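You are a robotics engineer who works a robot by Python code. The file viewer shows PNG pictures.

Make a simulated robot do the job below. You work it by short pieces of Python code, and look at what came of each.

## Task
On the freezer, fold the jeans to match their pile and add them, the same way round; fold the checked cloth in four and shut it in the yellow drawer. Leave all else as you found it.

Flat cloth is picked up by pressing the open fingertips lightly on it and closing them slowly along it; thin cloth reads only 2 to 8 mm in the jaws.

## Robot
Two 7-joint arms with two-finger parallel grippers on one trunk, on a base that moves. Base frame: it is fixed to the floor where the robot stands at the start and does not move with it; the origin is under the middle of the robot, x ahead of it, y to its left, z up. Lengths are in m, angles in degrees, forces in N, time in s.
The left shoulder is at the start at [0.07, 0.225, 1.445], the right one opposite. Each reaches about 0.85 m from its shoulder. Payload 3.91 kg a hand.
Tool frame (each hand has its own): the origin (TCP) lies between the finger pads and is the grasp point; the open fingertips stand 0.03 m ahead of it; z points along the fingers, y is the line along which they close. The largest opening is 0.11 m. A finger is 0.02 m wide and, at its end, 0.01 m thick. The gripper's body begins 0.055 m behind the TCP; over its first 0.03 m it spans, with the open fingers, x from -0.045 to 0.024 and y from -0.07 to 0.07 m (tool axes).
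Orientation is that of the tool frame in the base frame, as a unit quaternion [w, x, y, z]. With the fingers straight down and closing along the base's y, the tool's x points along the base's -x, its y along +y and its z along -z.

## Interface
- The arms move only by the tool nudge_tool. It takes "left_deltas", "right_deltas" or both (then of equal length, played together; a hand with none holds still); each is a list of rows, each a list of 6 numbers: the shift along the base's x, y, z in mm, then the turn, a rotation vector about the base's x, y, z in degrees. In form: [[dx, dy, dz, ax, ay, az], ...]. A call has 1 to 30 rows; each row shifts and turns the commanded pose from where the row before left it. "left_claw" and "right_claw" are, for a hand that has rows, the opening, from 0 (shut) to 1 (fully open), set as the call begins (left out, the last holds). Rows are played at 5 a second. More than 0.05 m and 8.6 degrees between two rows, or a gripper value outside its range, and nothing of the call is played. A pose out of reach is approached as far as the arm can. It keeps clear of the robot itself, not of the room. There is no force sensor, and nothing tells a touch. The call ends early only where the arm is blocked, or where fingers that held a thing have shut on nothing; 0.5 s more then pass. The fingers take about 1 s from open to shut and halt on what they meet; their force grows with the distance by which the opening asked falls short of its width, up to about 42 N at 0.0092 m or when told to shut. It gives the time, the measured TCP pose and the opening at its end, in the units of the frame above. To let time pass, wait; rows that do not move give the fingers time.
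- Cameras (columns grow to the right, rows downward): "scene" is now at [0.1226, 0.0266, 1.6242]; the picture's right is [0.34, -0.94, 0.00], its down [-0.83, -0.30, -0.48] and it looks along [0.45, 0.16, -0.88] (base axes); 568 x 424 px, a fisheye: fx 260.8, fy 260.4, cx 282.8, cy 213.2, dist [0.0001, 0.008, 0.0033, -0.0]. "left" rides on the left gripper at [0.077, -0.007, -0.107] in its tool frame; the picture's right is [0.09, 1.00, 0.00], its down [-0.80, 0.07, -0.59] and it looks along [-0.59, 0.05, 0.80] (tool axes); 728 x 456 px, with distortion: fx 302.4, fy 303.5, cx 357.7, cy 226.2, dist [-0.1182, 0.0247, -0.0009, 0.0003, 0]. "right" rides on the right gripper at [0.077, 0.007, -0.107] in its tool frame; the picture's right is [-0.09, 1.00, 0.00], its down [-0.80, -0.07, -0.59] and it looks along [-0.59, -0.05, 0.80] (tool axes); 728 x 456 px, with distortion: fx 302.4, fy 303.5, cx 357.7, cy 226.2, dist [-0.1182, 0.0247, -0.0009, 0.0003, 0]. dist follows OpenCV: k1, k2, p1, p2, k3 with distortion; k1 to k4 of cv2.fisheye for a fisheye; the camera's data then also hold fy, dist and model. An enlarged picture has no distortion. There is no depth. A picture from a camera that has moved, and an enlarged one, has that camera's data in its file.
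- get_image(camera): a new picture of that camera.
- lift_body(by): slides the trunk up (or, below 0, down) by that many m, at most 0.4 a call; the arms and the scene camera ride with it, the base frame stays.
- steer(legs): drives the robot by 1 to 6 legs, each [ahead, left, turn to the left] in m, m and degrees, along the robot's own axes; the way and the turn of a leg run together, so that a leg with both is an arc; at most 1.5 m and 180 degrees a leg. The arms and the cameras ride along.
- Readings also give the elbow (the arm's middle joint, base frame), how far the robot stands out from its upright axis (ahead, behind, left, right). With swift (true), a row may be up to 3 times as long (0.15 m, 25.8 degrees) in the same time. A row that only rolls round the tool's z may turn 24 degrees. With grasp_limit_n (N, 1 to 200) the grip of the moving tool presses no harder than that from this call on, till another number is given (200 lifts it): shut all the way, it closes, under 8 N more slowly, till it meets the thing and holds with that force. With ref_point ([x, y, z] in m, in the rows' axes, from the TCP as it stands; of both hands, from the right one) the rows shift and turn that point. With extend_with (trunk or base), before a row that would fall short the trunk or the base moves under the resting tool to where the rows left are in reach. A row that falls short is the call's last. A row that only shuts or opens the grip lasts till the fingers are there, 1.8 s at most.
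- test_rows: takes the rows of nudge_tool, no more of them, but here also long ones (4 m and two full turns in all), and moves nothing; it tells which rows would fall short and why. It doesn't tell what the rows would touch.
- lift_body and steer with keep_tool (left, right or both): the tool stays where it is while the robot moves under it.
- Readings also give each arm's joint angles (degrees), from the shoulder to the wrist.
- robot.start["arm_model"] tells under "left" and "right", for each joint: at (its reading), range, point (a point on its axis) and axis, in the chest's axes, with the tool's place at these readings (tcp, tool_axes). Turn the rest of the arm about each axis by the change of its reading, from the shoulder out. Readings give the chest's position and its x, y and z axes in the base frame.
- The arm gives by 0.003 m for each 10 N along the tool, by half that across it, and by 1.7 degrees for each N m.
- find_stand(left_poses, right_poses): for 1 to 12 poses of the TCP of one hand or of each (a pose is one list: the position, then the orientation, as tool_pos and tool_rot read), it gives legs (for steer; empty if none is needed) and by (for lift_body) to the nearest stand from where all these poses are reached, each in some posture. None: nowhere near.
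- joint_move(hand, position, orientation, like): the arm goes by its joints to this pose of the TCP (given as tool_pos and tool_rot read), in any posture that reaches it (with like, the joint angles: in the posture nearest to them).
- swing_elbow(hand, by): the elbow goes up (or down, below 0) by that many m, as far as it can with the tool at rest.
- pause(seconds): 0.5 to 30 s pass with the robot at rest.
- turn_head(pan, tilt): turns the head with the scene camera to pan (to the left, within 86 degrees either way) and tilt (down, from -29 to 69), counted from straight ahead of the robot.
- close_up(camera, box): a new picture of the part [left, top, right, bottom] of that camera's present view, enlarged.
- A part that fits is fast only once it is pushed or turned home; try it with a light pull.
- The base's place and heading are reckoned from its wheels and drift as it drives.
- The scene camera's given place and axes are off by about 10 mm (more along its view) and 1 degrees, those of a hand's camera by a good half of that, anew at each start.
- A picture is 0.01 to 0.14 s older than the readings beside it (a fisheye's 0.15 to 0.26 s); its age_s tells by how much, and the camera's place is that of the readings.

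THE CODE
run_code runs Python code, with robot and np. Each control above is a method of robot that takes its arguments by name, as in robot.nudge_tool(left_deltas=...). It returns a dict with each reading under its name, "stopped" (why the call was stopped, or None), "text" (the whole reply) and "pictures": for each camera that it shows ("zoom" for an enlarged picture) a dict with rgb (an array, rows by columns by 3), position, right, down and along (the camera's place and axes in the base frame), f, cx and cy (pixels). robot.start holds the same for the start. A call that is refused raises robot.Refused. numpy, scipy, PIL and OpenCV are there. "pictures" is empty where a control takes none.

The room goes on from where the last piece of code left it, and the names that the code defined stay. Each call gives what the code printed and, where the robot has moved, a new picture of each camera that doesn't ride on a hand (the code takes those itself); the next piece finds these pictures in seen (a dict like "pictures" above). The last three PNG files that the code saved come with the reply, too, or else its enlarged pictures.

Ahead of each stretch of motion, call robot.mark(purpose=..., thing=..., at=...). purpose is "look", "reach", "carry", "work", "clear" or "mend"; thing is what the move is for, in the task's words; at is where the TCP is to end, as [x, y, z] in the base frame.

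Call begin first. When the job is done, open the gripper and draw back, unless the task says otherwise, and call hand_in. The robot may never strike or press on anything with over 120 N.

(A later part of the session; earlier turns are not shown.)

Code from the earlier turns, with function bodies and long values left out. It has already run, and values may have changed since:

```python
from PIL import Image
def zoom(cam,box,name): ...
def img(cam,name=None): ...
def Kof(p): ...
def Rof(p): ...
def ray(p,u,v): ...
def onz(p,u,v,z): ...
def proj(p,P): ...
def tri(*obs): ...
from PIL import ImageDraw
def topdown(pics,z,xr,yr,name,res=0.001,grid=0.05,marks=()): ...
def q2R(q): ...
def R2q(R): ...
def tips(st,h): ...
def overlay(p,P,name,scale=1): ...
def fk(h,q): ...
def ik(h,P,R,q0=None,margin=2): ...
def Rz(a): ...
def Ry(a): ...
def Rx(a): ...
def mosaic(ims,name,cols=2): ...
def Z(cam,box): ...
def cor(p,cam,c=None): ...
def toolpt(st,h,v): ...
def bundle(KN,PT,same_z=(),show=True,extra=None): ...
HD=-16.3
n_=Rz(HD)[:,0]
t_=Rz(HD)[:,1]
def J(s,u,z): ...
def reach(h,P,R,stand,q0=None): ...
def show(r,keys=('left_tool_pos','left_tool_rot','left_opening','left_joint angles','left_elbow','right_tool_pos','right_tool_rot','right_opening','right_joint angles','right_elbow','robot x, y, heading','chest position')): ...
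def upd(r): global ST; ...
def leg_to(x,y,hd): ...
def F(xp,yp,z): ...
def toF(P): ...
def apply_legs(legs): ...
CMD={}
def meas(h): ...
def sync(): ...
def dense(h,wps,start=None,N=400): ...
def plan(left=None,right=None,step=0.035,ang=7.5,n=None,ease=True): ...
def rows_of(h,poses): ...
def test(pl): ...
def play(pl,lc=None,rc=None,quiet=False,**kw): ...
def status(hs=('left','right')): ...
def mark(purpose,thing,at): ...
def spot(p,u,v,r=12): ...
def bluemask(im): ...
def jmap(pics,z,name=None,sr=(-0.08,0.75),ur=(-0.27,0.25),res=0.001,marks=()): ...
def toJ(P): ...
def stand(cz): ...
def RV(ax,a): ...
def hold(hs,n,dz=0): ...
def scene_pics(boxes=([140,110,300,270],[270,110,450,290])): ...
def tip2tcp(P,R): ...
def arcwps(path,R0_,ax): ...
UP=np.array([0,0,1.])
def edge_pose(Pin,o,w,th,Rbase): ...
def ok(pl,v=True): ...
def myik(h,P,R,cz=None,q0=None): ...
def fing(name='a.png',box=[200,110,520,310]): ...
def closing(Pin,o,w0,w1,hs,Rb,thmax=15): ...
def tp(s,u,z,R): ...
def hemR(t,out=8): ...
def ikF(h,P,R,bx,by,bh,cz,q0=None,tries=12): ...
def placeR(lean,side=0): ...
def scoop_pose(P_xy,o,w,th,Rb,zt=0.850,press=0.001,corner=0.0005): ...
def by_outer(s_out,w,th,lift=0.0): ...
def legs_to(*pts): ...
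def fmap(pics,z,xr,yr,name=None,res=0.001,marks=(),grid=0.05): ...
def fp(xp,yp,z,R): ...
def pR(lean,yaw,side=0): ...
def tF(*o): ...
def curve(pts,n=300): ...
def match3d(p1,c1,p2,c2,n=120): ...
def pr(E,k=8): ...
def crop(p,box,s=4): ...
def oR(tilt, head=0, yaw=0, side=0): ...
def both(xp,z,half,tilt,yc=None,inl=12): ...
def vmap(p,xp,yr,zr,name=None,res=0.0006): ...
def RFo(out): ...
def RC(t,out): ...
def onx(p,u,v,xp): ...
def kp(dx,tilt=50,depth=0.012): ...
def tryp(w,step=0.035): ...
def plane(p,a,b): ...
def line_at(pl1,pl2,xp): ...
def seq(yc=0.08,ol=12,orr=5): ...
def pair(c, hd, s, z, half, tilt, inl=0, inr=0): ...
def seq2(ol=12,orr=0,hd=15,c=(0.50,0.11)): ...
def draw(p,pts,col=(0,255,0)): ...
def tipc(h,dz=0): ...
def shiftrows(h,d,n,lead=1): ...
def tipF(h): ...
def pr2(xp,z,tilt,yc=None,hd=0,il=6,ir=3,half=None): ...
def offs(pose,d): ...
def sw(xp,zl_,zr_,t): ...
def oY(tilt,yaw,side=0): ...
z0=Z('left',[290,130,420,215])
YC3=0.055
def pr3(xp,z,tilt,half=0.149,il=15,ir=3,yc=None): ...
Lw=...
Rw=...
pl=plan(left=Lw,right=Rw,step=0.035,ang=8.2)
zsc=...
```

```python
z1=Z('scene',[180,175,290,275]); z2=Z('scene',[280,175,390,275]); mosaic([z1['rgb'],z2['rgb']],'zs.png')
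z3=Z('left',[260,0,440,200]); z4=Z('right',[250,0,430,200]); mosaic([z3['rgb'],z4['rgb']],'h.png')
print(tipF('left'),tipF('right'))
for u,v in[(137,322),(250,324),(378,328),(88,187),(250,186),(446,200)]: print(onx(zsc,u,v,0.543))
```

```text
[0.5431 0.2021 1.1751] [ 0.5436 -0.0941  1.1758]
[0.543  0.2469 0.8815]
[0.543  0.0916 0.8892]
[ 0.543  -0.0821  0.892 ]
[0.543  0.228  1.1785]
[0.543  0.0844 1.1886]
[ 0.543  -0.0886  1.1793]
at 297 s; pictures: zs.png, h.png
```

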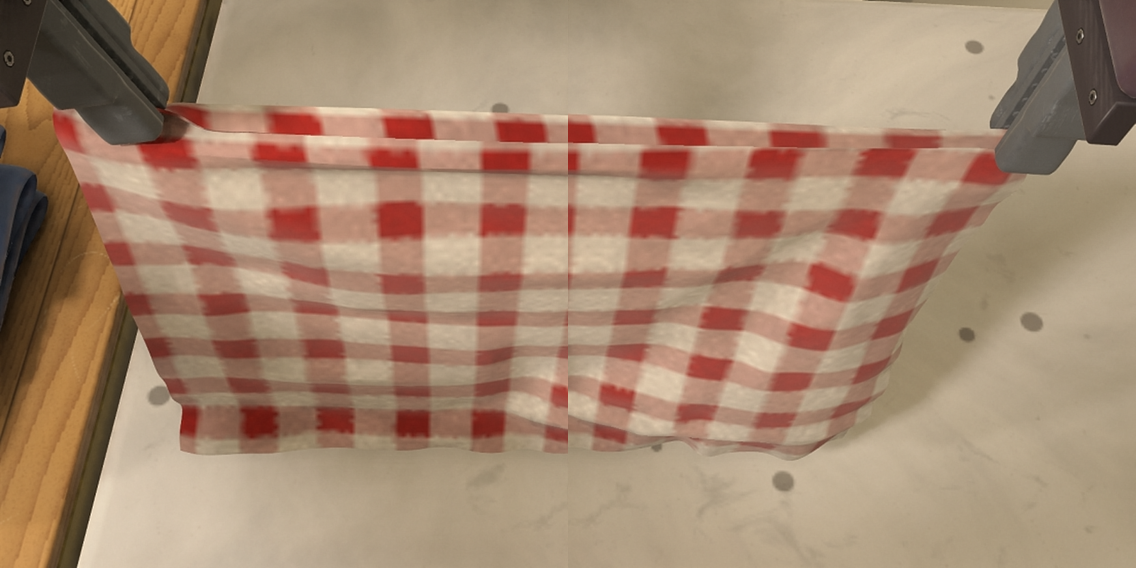

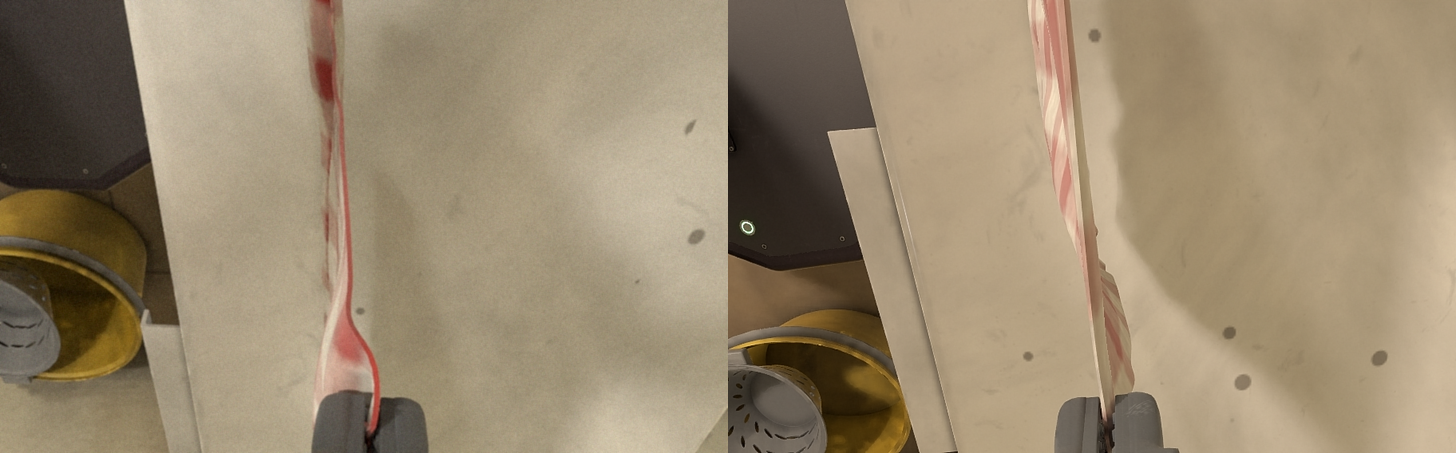

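```python
HH=0.147
W=[pr3(0.535,1.15,5,HH),pr3(0.552,1.118,5,HH),pr3(0.585,1.098,6,HH),pr3(0.66,1.03,8,HH),pr3(0.728,0.968,10,HH)]
pl1=plan(left=[w[0] for w in W],right=[w[1] for w in W],step=0.024); print(len(pl1['left']))
if ok(pl1):
    mark('work','checked cloth',pl1['left'][-1][0]); play(pl1)
    pl_=img('left'); pr_=img('right'); mosaic([pl_['rgb'],pr_['rgb']],'h.png'); zs=Z('scene',[190,160,390,300]); zsc=cor(zs,'scene'); _=fmap([zsc],0.851,(0.48,0.80),(-0.15,0.29),'m.png',res=0.0005)
```

```text
14
TEST: every row is in reach
left pos [ 0.7504 -0.0025  0.9961] err mm [-2.4 -0.9 -0.4] rot err 0.1 open 0.0018 q [95.3, 33.1, -117.0, 81.1, -48.6, 10.4, 49.2] elbow [0.561, 0.291, 1.359]
right pos [ 0.6658 -0.2927  0.998 ] err mm [-1.7 -0.   0.5] rot err 0.2 open 0.0025 q [102.7, 26.7, -127.3, 83.1, -51.7, 7.7, -121.0] elbow [0.383, -0.406, 1.393]
t 300.2 chest [0.1506, 0.0154, 1.3437] base [0.147, 0.0186, -15.3]
at 300 s; pictures: scene, h.png, m.png
```

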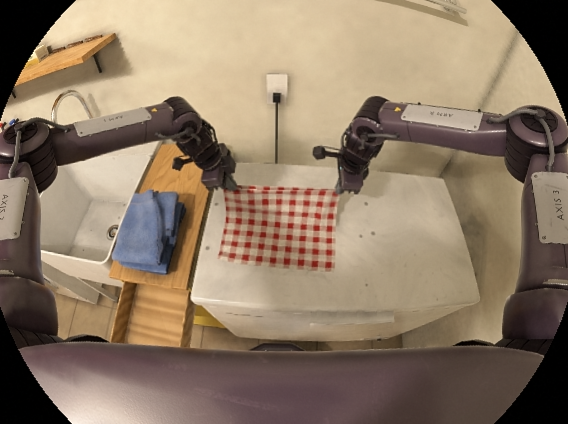

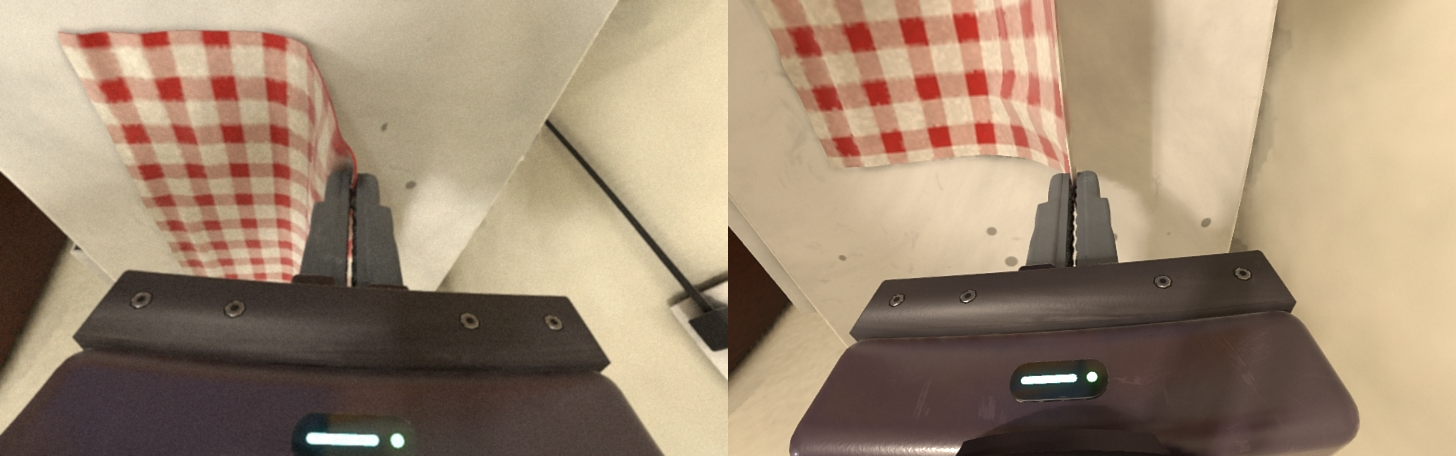

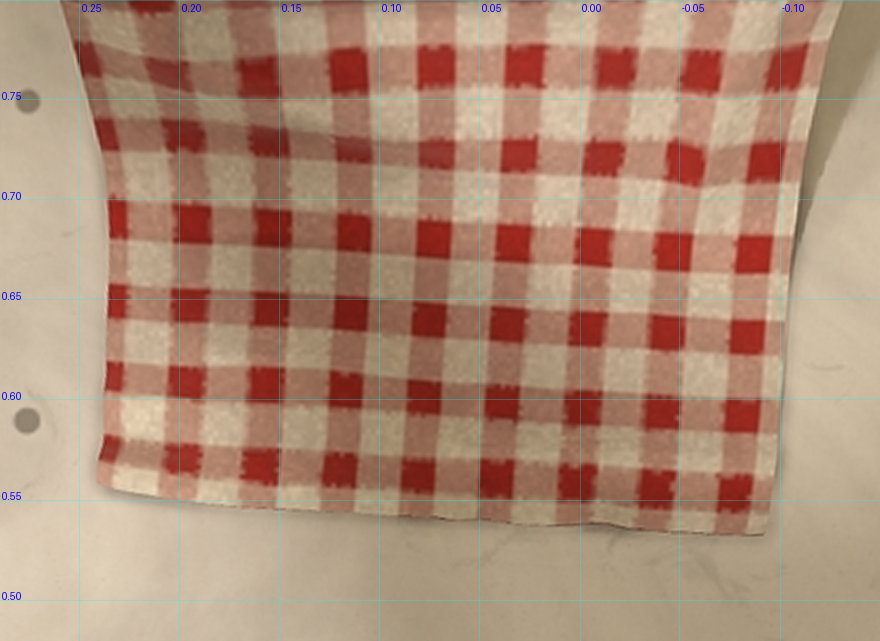

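```python
def pr4(xl,xr,z,tl,tr,yc=0.069,il=15): return fp(xl,yc+0.147,z,oR(tl,-3,-90,-il)), fp(xr,yc-0.147,z,oR(tr,-3,-90,2))
W=[pr4(0.705,0.695,0.962,13,8,0.06),pr4(0.665,0.655,0.938,20,5,0.066),pr4(0.622,0.614,0.902,28,2),pr4(0.590,0.583,0.872,34,0,il=10)]
pl1=plan(left=[w[0] for w in W],right=[w[1] for w in W],step=0.02); print(len(pl1['left']))
if ok(pl1):
    mark('work','checked cloth',pl1['left'][-1][0]); play(pl1)
    pl_=img('left'); pr_=img('right'); mosaic([pl_['rgb'],pr_['rgb']],'h.png'); zs=Z('scene',[190,160,390,300]); zsc=cor(zs,'scene'); _=fmap([zsc],0.852,(0.48,0.76),(-0.15,0.29),'m.png',res=0.0005)
```

```text
11
TEST: every row is in reach
left pos [0.6112 0.0521 0.8961] err mm [-1.8 -0.  -0.4] rot err 0.4 open 0.0018 q [75.2, 54.2, -125.0, 114.3, -8.7, -38.5, 24.1] elbow [0.505, 0.395, 1.284]
right pos [ 0.5355 -0.239   0.9022] err mm [-1.8  0.5  0.2] rot err 0.2 open 0.0025 q [90.6, 30.5, -125.8, 97.1, -52.7, -3.2, -110.6] elbow [0.374, -0.422, 1.335]
t 303.2 chest [0.1494, 0.0164, 1.343] base [0.147, 0.0186, -15.3]
at 303 s; pictures: scene, h.png, m.png
```

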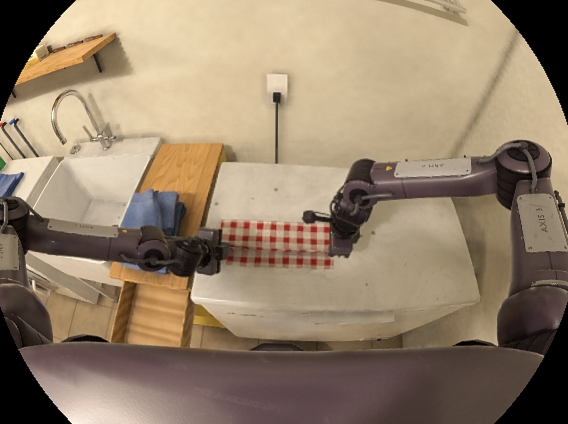

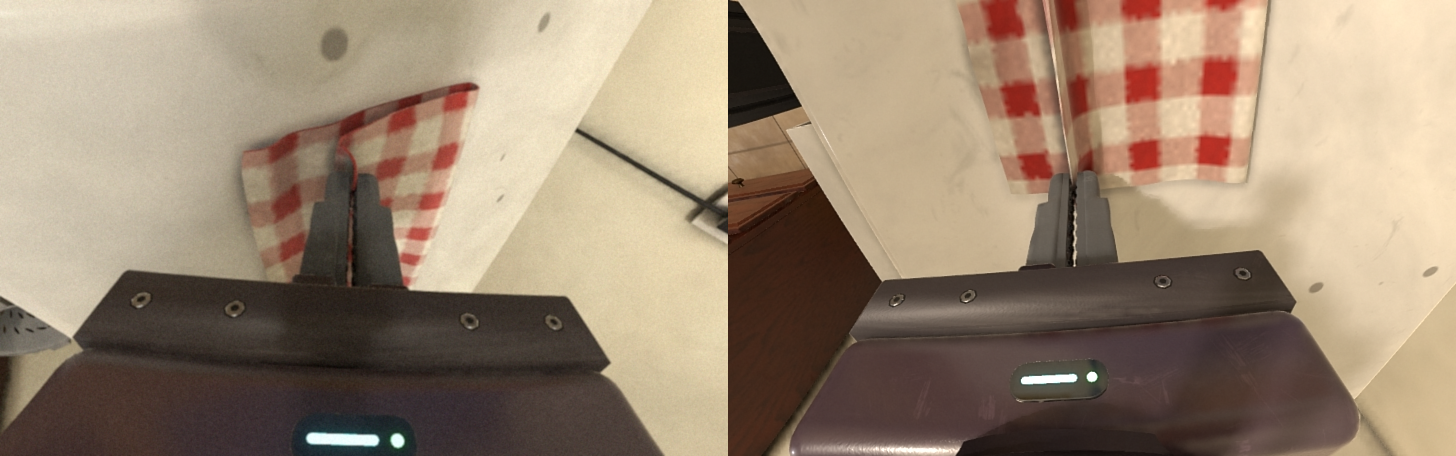

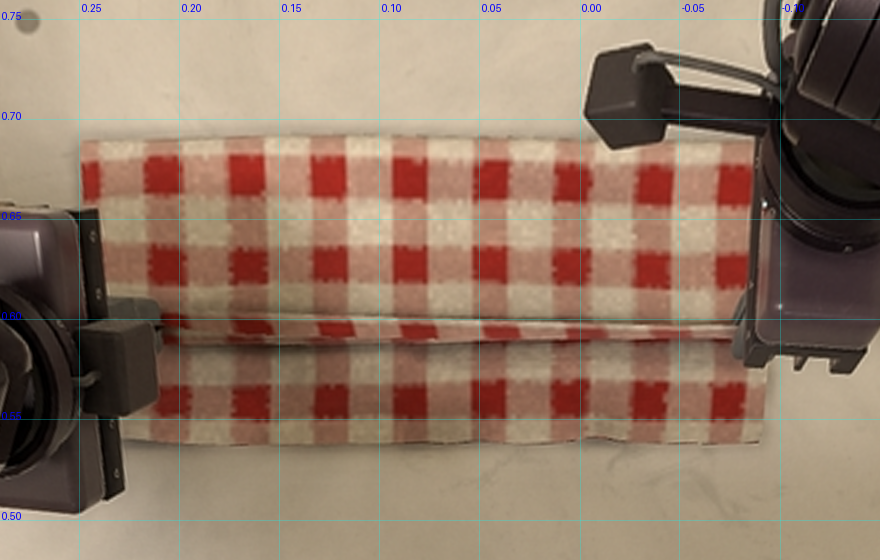

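```python
l,r=pr4(0.573,0.574,0.866,36,0,il=8)
pl1=plan(left=[l],right=[r],n=3)
cy=np.cos(np.radians(36))*n_+np.sin(np.radians(36))*UP; z=l[1][:,2]
pl2={'left':[offs(l,0.002*cy),offs(l,0.008*cy),offs(l,0.011*cy-0.003*n_),offs(l,0.011*cy-0.010*z-0.008*n_),offs(l,0.011*cy-0.024*z-0.014*n_),offs(l,0.014*cy-0.042*z-0.014*n_),offs(l,0.022*cy-0.056*z-0.010*n_)],
     'right':[offs(r,0*n_),offs(r,-0.006*n_+0.001*UP),offs(r,-0.012*n_+0.003*UP),offs(r,-0.018*n_+0.010*UP),offs(r,-0.022*n_+0.024*UP),offs(r,-0.020*n_+0.044*UP),offs(r,-0.012*n_+0.060*UP)]}
if ok({h:pl1[h]+pl2[h] for h in pl1}):
    mark('work','checked cloth',l[0]); play(pl1,quiet=True)
    mark('clear','checked cloth',pl2['left'][-1][0]); play(pl2,lc=0.03/0.11,rc=0.03/0.11)
    pl_=img('left'); pr_=img('right'); mosaic([pl_['rgb'],pr_['rgb']],'h.png'); zs=Z('scene',[200,190,370,290]); zsc=cor(zs,'scene'); _=fmap([zsc],0.852,(0.48,0.74),(-0.15,0.29),'m.png',res=0.0005)
```

```text
TEST: every row is in reach
left pos [0.5736 0.0701 0.9472] err mm [-1.2 -2.  -0.6] rot err 0.2 open 0.0299 q [74.3, 64.6, -121.3, 128.3, -10.7, -47.3, 18.9] elbow [0.471, 0.435, 1.295]
right pos [ 0.5153 -0.2346  0.9559] err mm [-1.9 -1.  -0.1] rot err 0.2 open 0.0306 q [95.6, 36.0, -121.4, 107.2, -59.8, -3.4, -106.8] elbow [0.354, -0.441, 1.358]
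t 306.7 chest [0.149, 0.0165, 1.3436] base [0.147, 0.0186, -15.3]
at 307 s; pictures: scene, h.png, m.png
```

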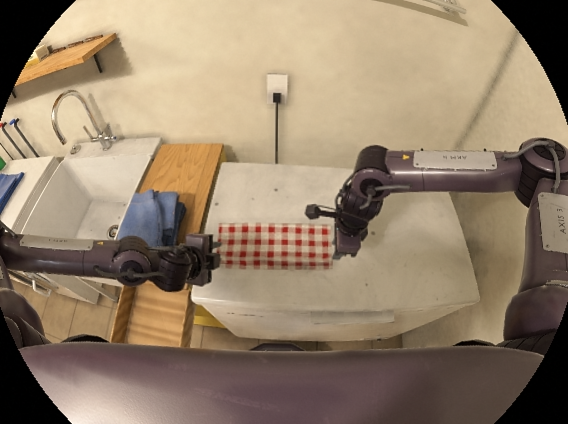

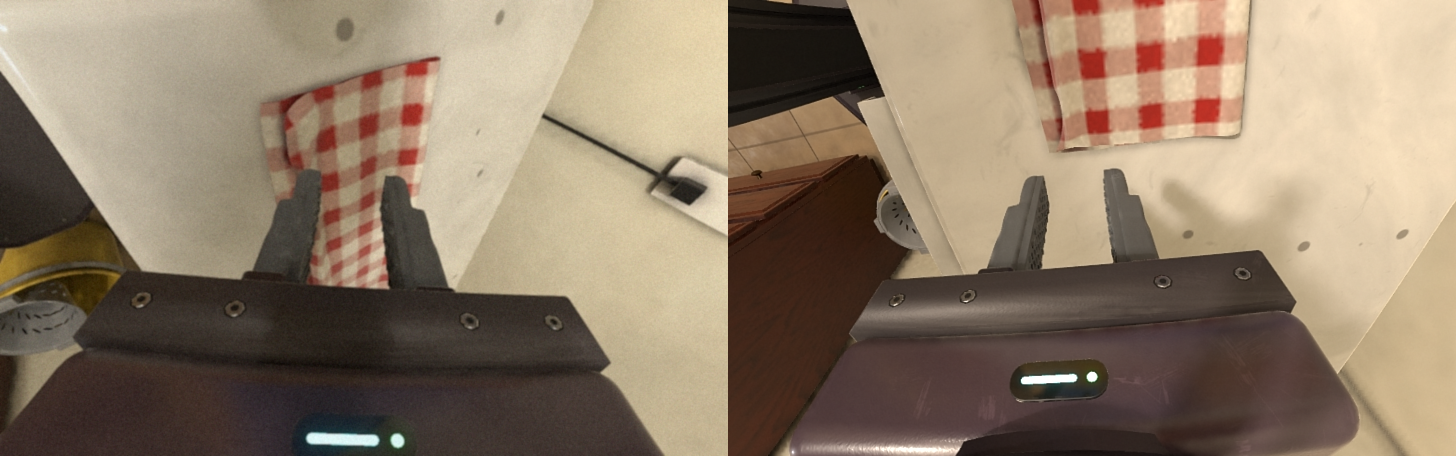

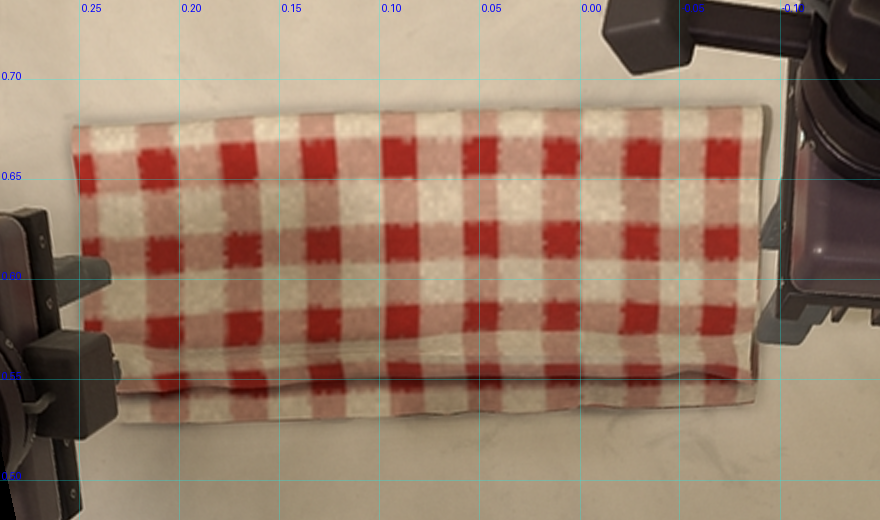

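```python
RLm=oR(2,1.5,0,0); RRm=oR(-5,1.5,180,0)
Lw=[fp(0.53,0.19,0.925,oR(26,0,-65,-6)),fp(0.525,0.13,0.915,oR(13,0,-30,-3)),fp(0.535,0.09,0.895,oR(4,1,-6,0)),fp(0.538,0.081,0.876,RLm)]
Rw=[fp(0.62,-0.05,0.93,oY(-1,245,1)),fp(0.66,0.02,0.92,oY(-3,212,0)),fp(0.668,0.072,0.895,oY(-5,187,0)),fp(0.668,0.083,0.878,RRm)]
pl=plan(left=Lw,right=Rw,step=0.03,ang=8.2); print(len(pl['left']))
if ok(pl):
    mark('reach','checked cloth',pl['left'][-1][0]); play(pl,lc=0.045/0.11,rc=0.045/0.11)
    zl=Z('left',[240,90,480,240]); zr=Z('right',[230,90,470,240]); zlc=cor(zl,'left'); zrc=cor(zr,'right')
    a=draw(zlc,tipc('left')); a=draw({**zlc,'rgb':a},tipc('left',0.851-tipF('left')[2]),(0,0,255))
    b=draw(zrc,tipc('right')); b=draw({**zrc,'rgb':b},tipc('right',0.852-tipF('right')[2]),(0,0,255)); mosaic([a,b],'h.png')
    pl_=cor(img('left'),'left'); pr_=cor(img('right'),'right')
    a=fmap([pl_],0.852,(0.50,0.62),(-0.12,0.28),None,res=0.0003,grid=0.02); b=fmap([pr_],0.854,(0.60,0.72),(-0.12,0.28),None,res=0.0003,grid=0.02); mosaic([b,a],'m.png',cols=1)
    print(tipF('left'),tipF('right'))
```

```text
14
TEST: every row is in reach
left pos [ 0.5378 -0.0745  0.9054] err mm [-0.3 -1.5 -0.6] rot err 0.1 open 0.0449 q [69.7, 16.0, -98.3, 91.1, -75.8, -22.0, 164.3] elbow [0.552, 0.205, 1.238]
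right pos [ 0.6659 -0.1096  0.9076] err mm [-1.1 -1.1 -0.3] rot err 0.3 open 0.0455 q [77.2, -7.4, -108.2, 40.2, -72.9, 7.7, -40.6] elbow [0.444, -0.238, 1.272]
t 310.7 chest [0.1504, 0.016, 1.3429] base [0.147, 0.0186, -15.3]
[0.5381 0.0795 0.8754] [0.6672 0.0816 0.8777]
at 311 s; pictures: scene, h.png, m.png
```

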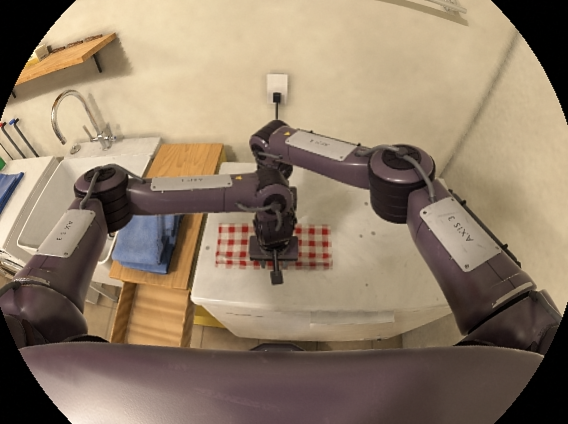

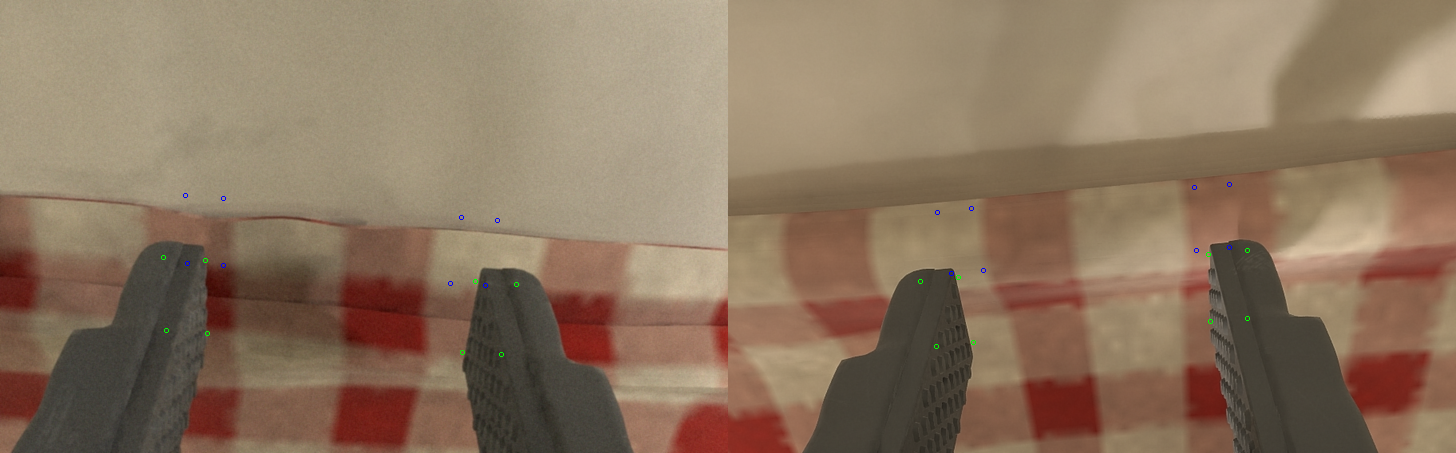

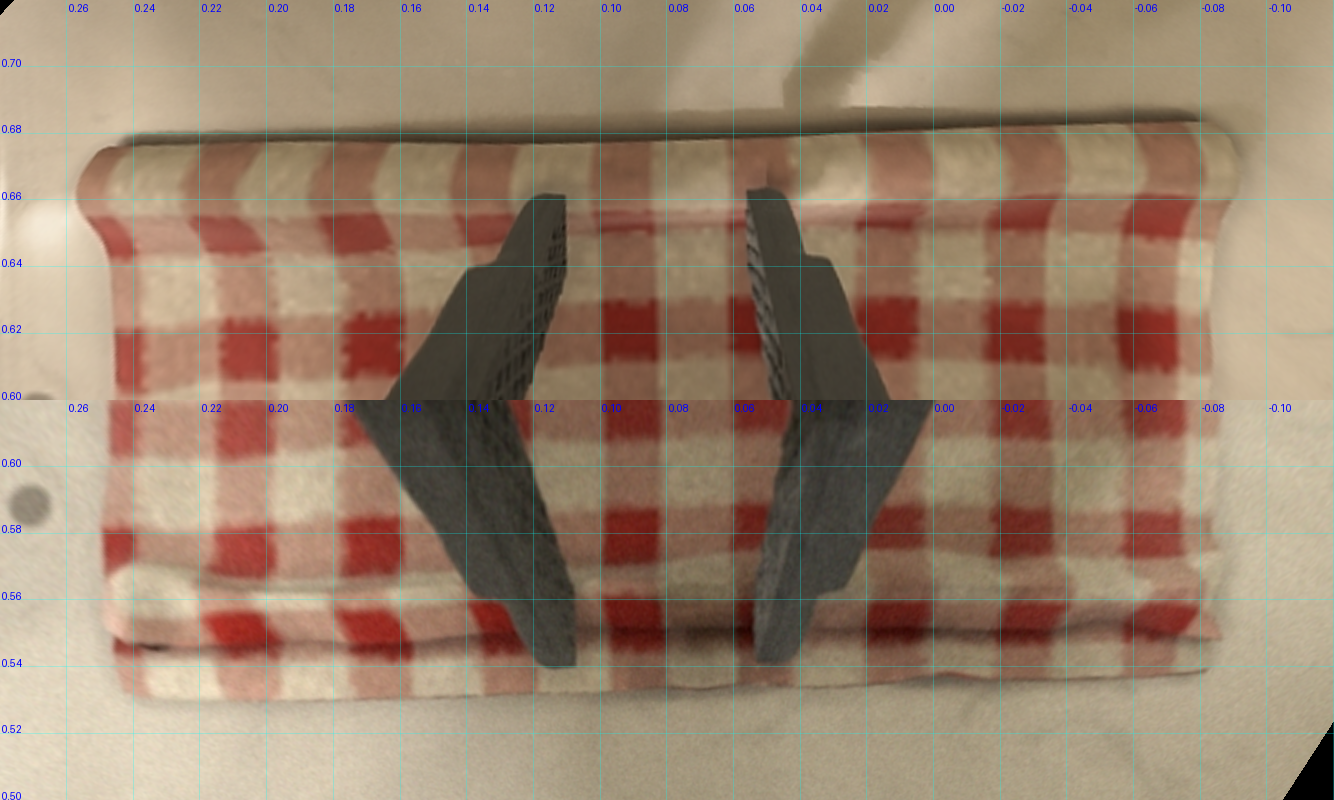

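```python
RLm=oR(1,1.5,0,0)
pl=plan(left=[fp(0.537,0.0835,0.862,RLm),fp(0.537,0.0835,0.8495,RLm)],right=[fp(0.668,0.084,0.865,RRm),fp(0.668,0.084,0.8505,RRm)],n=4)
if ok(pl):
    mark('reach','checked cloth',pl['left'][-1][0]); play(pl); print(tipF('left'),tipF('right'),meas('left')[1][2,1],meas('right')[1][2,1])
    zl=Z('left',[240,100,480,250]); zr=Z('right',[230,100,470,250]); mosaic([zl['rgb'],zr['rgb']],'h.png')
```

```text
TEST: every row is in reach
left pos [ 0.5375 -0.0721  0.8818] err mm [-0.8 -1.7  2.3] rot err 0.2 open 0.0449 q [67.4, 15.6, -99.5, 87.6, -72.8, -22.4, 160.8] elbow [0.548, 0.205, 1.227]
right pos [ 0.6663 -0.1088  0.8821] err mm [-1.  -1.3  1.7] rot err 0.2 open 0.0453 q [74.0, -10.9, -110.9, 32.8, -70.5, 9.4, -43.3] elbow [0.44, -0.219, 1.256]
t 311.8 chest [0.149, 0.0166, 1.3433] base [0.147, 0.0186, -15.3]
[0.5367 0.0817 0.8518] [0.6674 0.0825 0.8522] 0.0006153446579392949 0.0012657835510127766
at 312 s; pictures: scene, h.png
```

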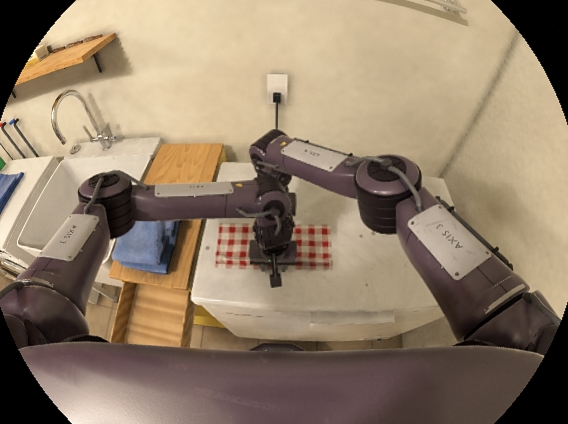

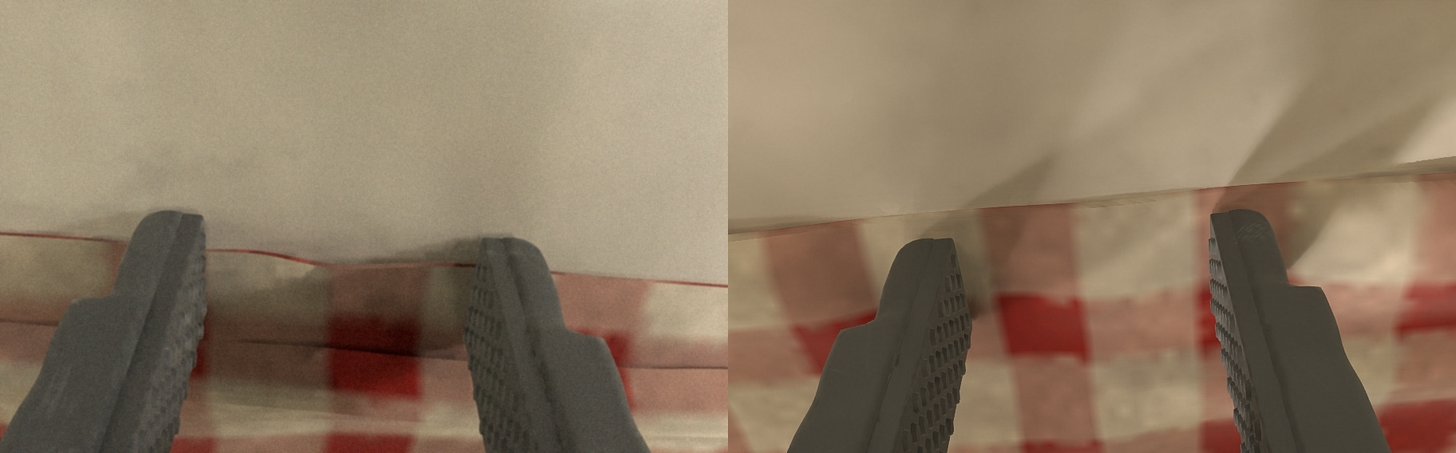

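```python
mark('work','checked cloth',CMD['left'][0])
pl={'left':shiftrows('left',-0.0002*UP,3),'right':shiftrows('right',-0.0006*UP,3)}
play(pl,lc=0,rc=0,grasp_limit_n=10)
zl=Z('left',[240,100,480,250]); zr=Z('right',[230,100,470,250]); mosaic([zl['rgb'],zr['rgb']],'h.png')
```

```text
left pos [ 0.5383 -0.0726  0.8821] err mm [-0.  -2.2  2.8] rot err 0.4 open 0.0085 q [67.4, 15.7, -99.3, 87.6, -72.7, -22.5, 160.6] elbow [0.548, 0.205, 1.227]
right pos [ 0.666  -0.1086  0.8822] err mm [-1.3 -1.1  2.4] rot err 0.3 open 0.0041 q [73.9, -11.2, -111.0, 32.1, -70.7, 9.6, -43.3] elbow [0.44, -0.217, 1.256]
t 315.8 chest [0.1485, 0.0166, 1.343] base [0.147, 0.0186, -15.3]
at 316 s; pictures: scene, h.png
```

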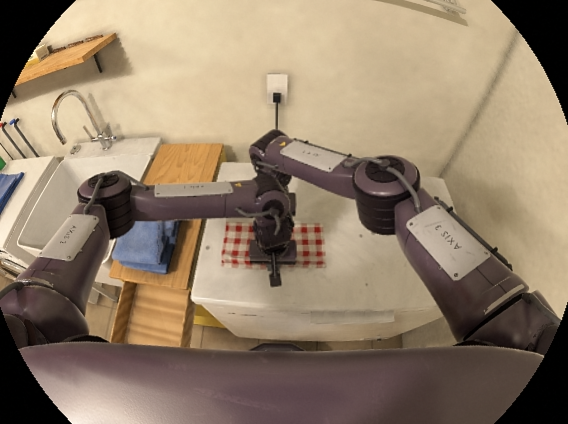

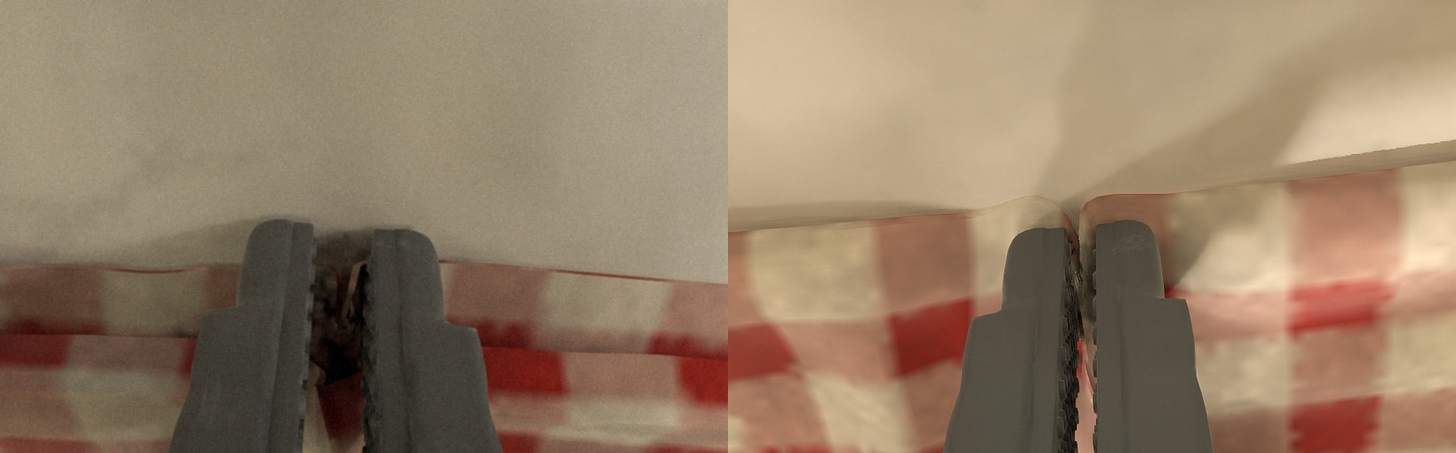

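```python
z0=Z('left',[315,160,395,240])
pl={'left':shiftrows('left',0.001*UP,2),'right':shiftrows('right',0.001*UP,2)}
play(pl,lc=0,rc=0,grasp_limit_n=200)
z1=Z('left',[315,160,395,240]); mosaic([z0['rgb'],z1['rgb']],'h.png')
```

```text
left pos [ 0.5383 -0.0723  0.8823] err mm [-0.  -1.9  2. ] rot err 0.4 open 0.0085 q [67.4, 15.8, -99.3, 87.8, -72.7, -22.5, 160.6] elbow [0.548, 0.206, 1.227]
right pos [ 0.6662 -0.1083  0.8822] err mm [-1.1 -0.8  1.4] rot err 0.4 open 0.003 q [73.9, -11.4, -111.0, 31.9, -70.8, 9.7, -43.4] elbow [0.4401, -0.216, 1.256]
t 316.8 chest [0.1488, 0.0163, 1.3429] base [0.147, 0.0186, -15.3]
at 317 s; pictures: scene, h.png
```

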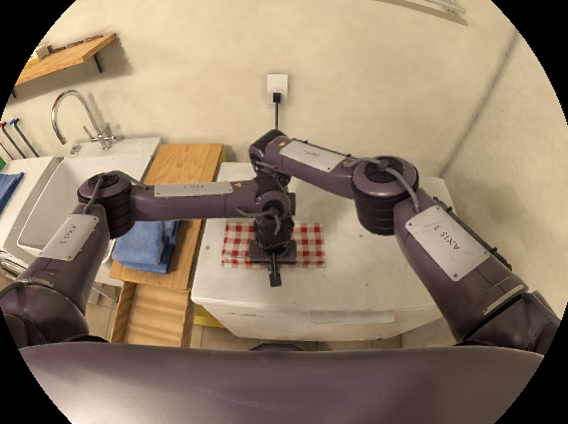

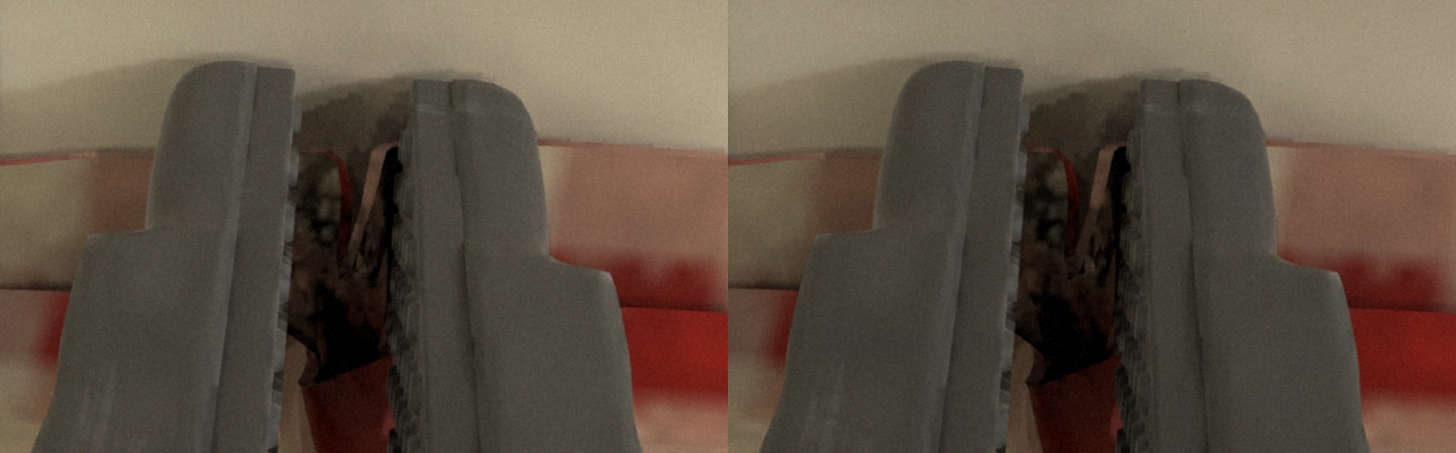

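```python
z1=Z('left',[325,175,385,285]); im=z1['rgb'].astype(float)/255; im=(np.clip(im*1.6,0,1)**0.6*255).astype(np.uint8)
z1c=cor(z1,'left'); P,R=meas('left')
I=Image.fromarray(im); D=ImageDraw.Draw(I)
for hgt in (0,0.01,0.02,0.03):
    for sx in(0.009,0.0,-0.009):
        u,v=proj(z1c,P+R@np.array([sx,0,0.03-hgt]))[0]; D.ellipse([u-2,v-2,u+2,v+2],outline=(0,255,0) if sx>0 else((255,255,0) if sx==0 else (0,0,255))); D.text((u+40+(60 if sx<0 else 30 if sx==0 else 0),v-5),'%d'%(hgt*1000),fill=(0,255,0) if sx>0 else((255,255,0) if sx==0 else (0,0,255)))
I=I.resize((I.width*2,I.height*2)); I.save('h.png')
```

```text
at 317 s; pictures: h.png
```

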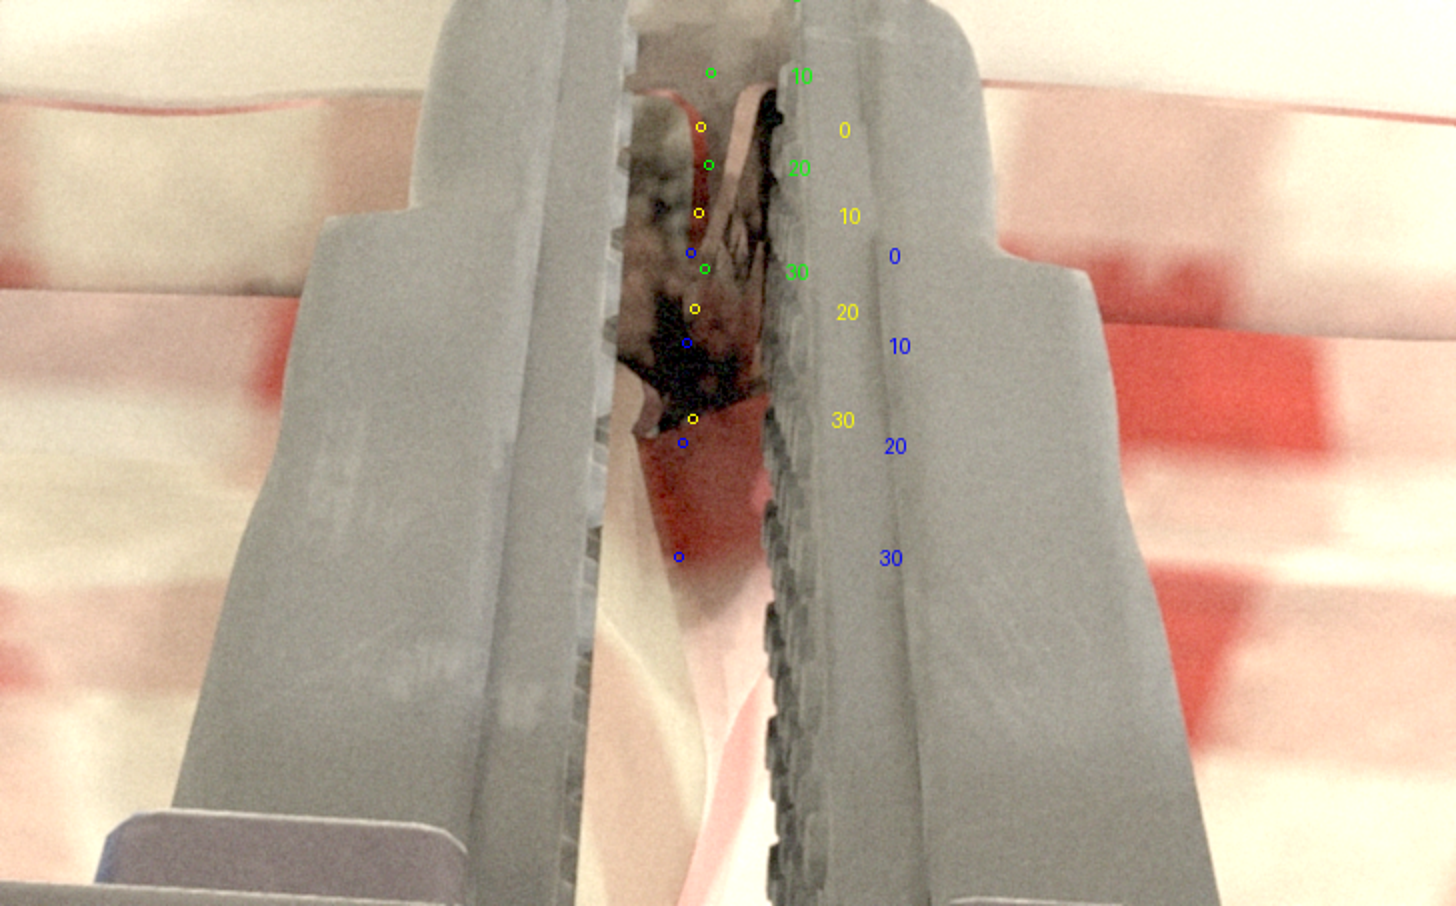

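```python
P,R=CMD['left']; piv=P+R@np.array([0.008,0,0.03])
def piv_pose(a,dz=0.0):
    Q=RV(t_,-a); return (piv+Q@(P-piv)+dz*UP,Q@R)
pp=piv_pose(13); print(toF(pp[1][:,2]))
pl={'left':[CMD['left'],piv_pose(2,0.0002),piv_pose(7.5,0.0004),piv_pose(13,0.0005)]}
if ok(pl):
    mark('mend','checked cloth',pl['left'][-1][0]); play(pl,lc=0.014/0.11)
    z0=Z('left',[305,155,405,275])
    play({'left':[CMD['left']]*2},lc=0,grasp_limit_n=200)
    z1=Z('left',[305,155,405,275])
    br=lambda z:(np.clip(z['rgb']/255*1.3,0,1)**0.75*255).astype(np.uint8)
    mosaic([br(z0),br(z1)],'h.png')
```

```text
[0.24191607 0.00045685]
TEST: every row is in reach
left pos [ 0.531  -0.0701  0.8818] err mm [-0.7 -1.6  0.1] rot err 0.5 open 0.0136 q [67.3, 17.4, -103.9, 96.6, -68.0, -37.4, 166.4] elbow [0.547, 0.214, 1.227]
t 318.3 chest [0.149, 0.0165, 1.3437] base [0.147, 0.0186, -15.3]
left pos [ 0.531  -0.0698  0.883 ] err mm [-0.7 -1.3  1.3] rot err 0.2 open 0.0021 q [67.3, 17.6, -103.8, 97.0, -67.9, -37.9, 166.7] elbow [0.547, 0.216, 1.227]
t 319.8 chest [0.1487, 0.0165, 1.3437] base [0.147, 0.0186, -15.3]
at 320 s; pictures: scene, h.png
```

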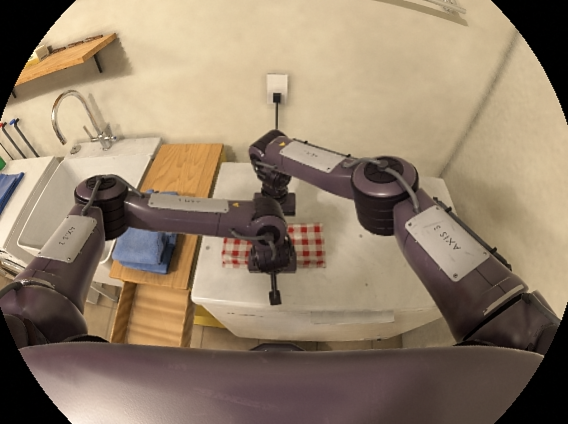

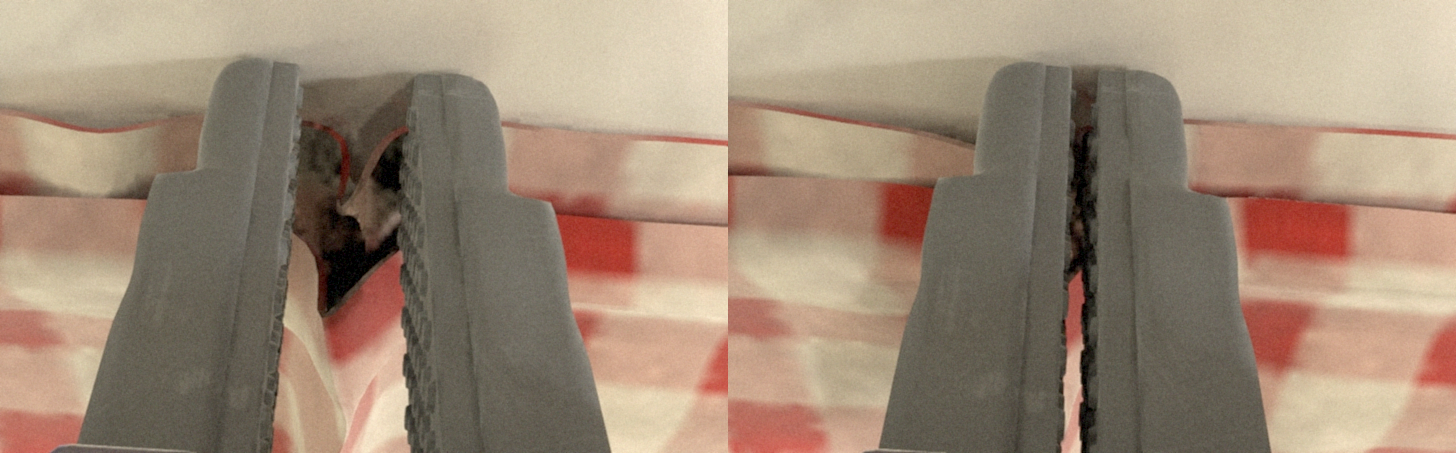

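```python
G0={h:(CMD[h][0].copy(),CMD[h][1].copy()) for h in('left','right')}
T0={h:G0[h][0]+0.03*G0[h][1][:,2] for h in G0}
c0=(T0['left']+T0['right'])/2; d0=toF(T0['left']-T0['right']); hd0=np.degrees(np.arctan2(d0[1],d0[0]))-90; hd0=hd0%360
print(toF(c0),c0[2],hd0,np.linalg.norm(d0),T0['left'][2],T0['right'][2])
def rigid(xp,yp,z,hd,tilt=0):
    Q=Rz(hd-hd0); e=Rz(HD+hd)@np.array([0,1,0]); Q=RV(e,-tilt)@Q; c=F(xp,yp,z)
    return tuple((c+Q@(G0[h][0]-c0),Q@G0[h][1]) for h in('left','right'))
cx,cy_=toF(c0)
W=[rigid(cx,cy_,0.87,hd0),rigid(cx,cy_,0.93,hd0-2)]
pl=plan(left=[w[0] for w in W],right=[w[1] for w in W],step=0.022)
if ok(pl):
    mark('work','checked cloth',pl['left'][-1][0]); play(pl)
    pl_=img('left'); pr_=img('right'); zl=Z('left',[260,90,460,240]); zr=Z('right',[250,90,450,240]); mosaic([pl_['rgb'],pr_['rgb'],zl['rgb'],zr['rgb']],'h.png')
```

```text
[0.60238183 0.08375   ] 0.8517475696631791 90.21829128993119 0.13123729797642167 0.8525951393263581 0.8509
TEST: every row is in reach
left pos [ 0.5319 -0.0669  0.9598] err mm [-0.5 -0.8 -0.2] rot err 0.5 open 0.0021 q [70.1, 19.8, -93.5, 106.0, -83.7, -34.9, 173.9] elbow [0.554, 0.225, 1.245]
right pos [ 0.6644 -0.1112  0.9596] err mm [-2.2 -1.4  0.6] rot err 0.4 open 0.003 q [85.5, -3.4, -110.7, 52.0, -73.6, 12.9, -31.5] elbow [0.449, -0.261, 1.314]
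t 321.3 chest [0.1501, 0.0162, 1.3444] base [0.147, 0.0186, -15.3]
at 322 s; pictures: scene, h.png
```

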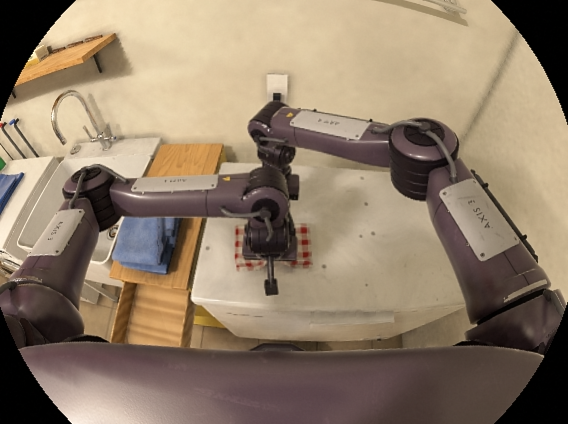

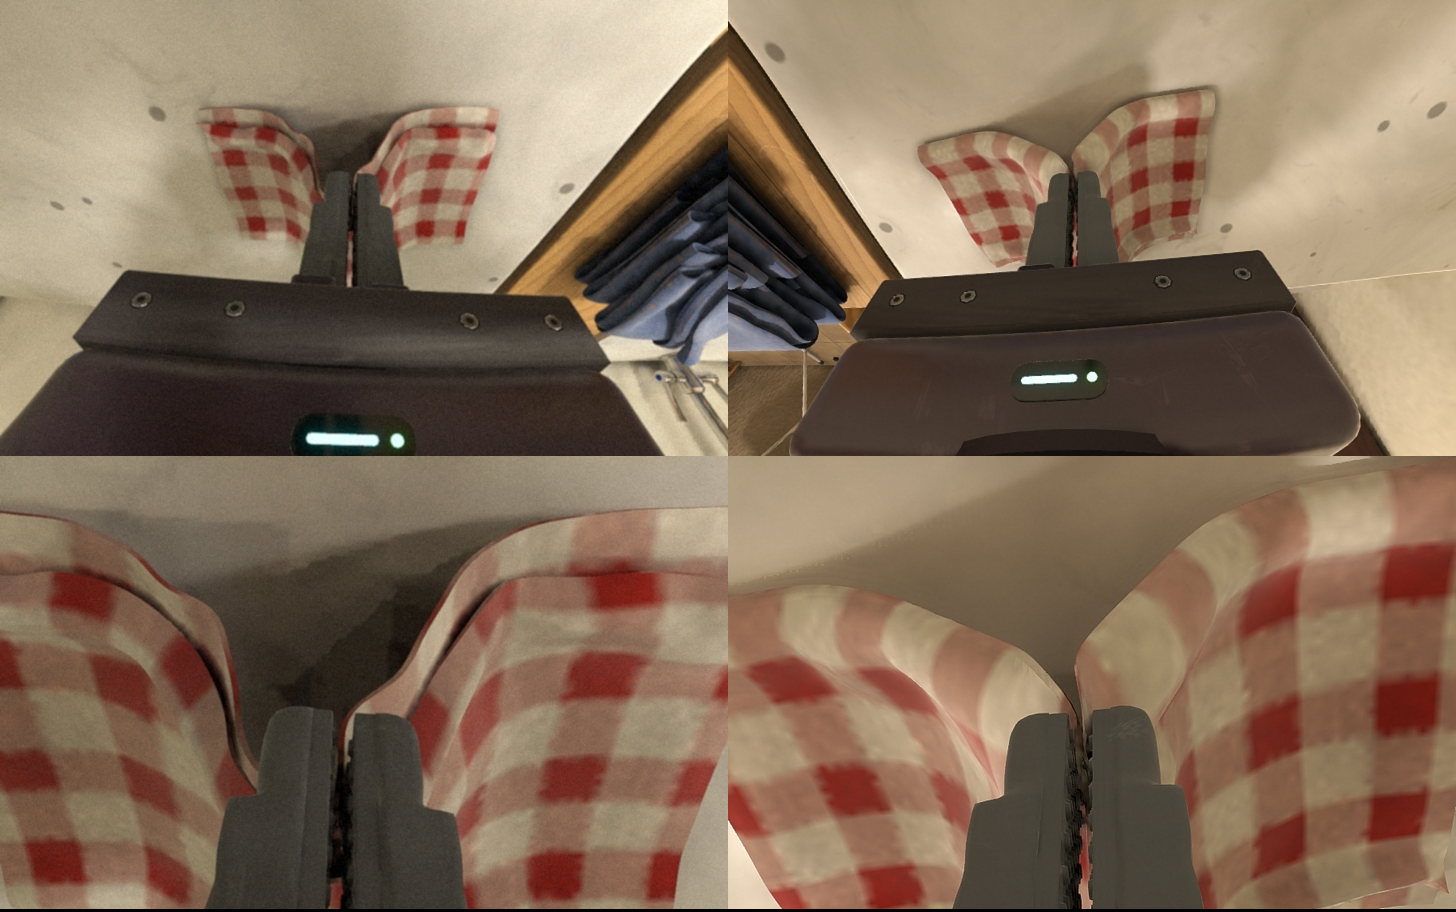

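```python
W=[rigid(0.60,0.08,0.985,78),rigid(0.585,0.07,1.03,55),rigid(0.555,0.06,1.04,25),rigid(0.53,0.058,1.04,0)]
pl=plan(left=[w[0] for w in W],right=[w[1] for w in W],step=0.025,ang=7); print(len(pl['left']))
if ok(pl):
    mark('work','checked cloth',pl['left'][-1][0]); play(pl)
    zl=Z('left',[230,0,480,240]); zr=Z('right',[220,0,470,240]); mosaic([zl['rgb'],zr['rgb']],'h.png'); zs=zoom('scene',[220,200,340,310],'zs.png')
```

```text
15
TEST: every row is in reach
left pos [ 0.5451 -0.0245  1.0699] err mm [-0.3 -1.4 -0.1] rot err 0.2 open 0.0023 q [100.5, 38.9, -105.0, 119.2, -64.8, 5.4, 80.8] elbow [0.5501, 0.32, 1.383]
right pos [ 0.5039 -0.1595  1.0692] err mm [-2.  -0.9  0.2] rot err 0.2 open 0.003 q [105.6, 32.5, -109.1, 118.5, -69.4, 6.7, 85.0] elbow [0.361, -0.425, 1.408]
t 325.7 chest [0.1494, 0.0159, 1.3431] base [0.147, 0.0186, -15.3]
at 326 s; pictures: scene, h.png, zs.png
```

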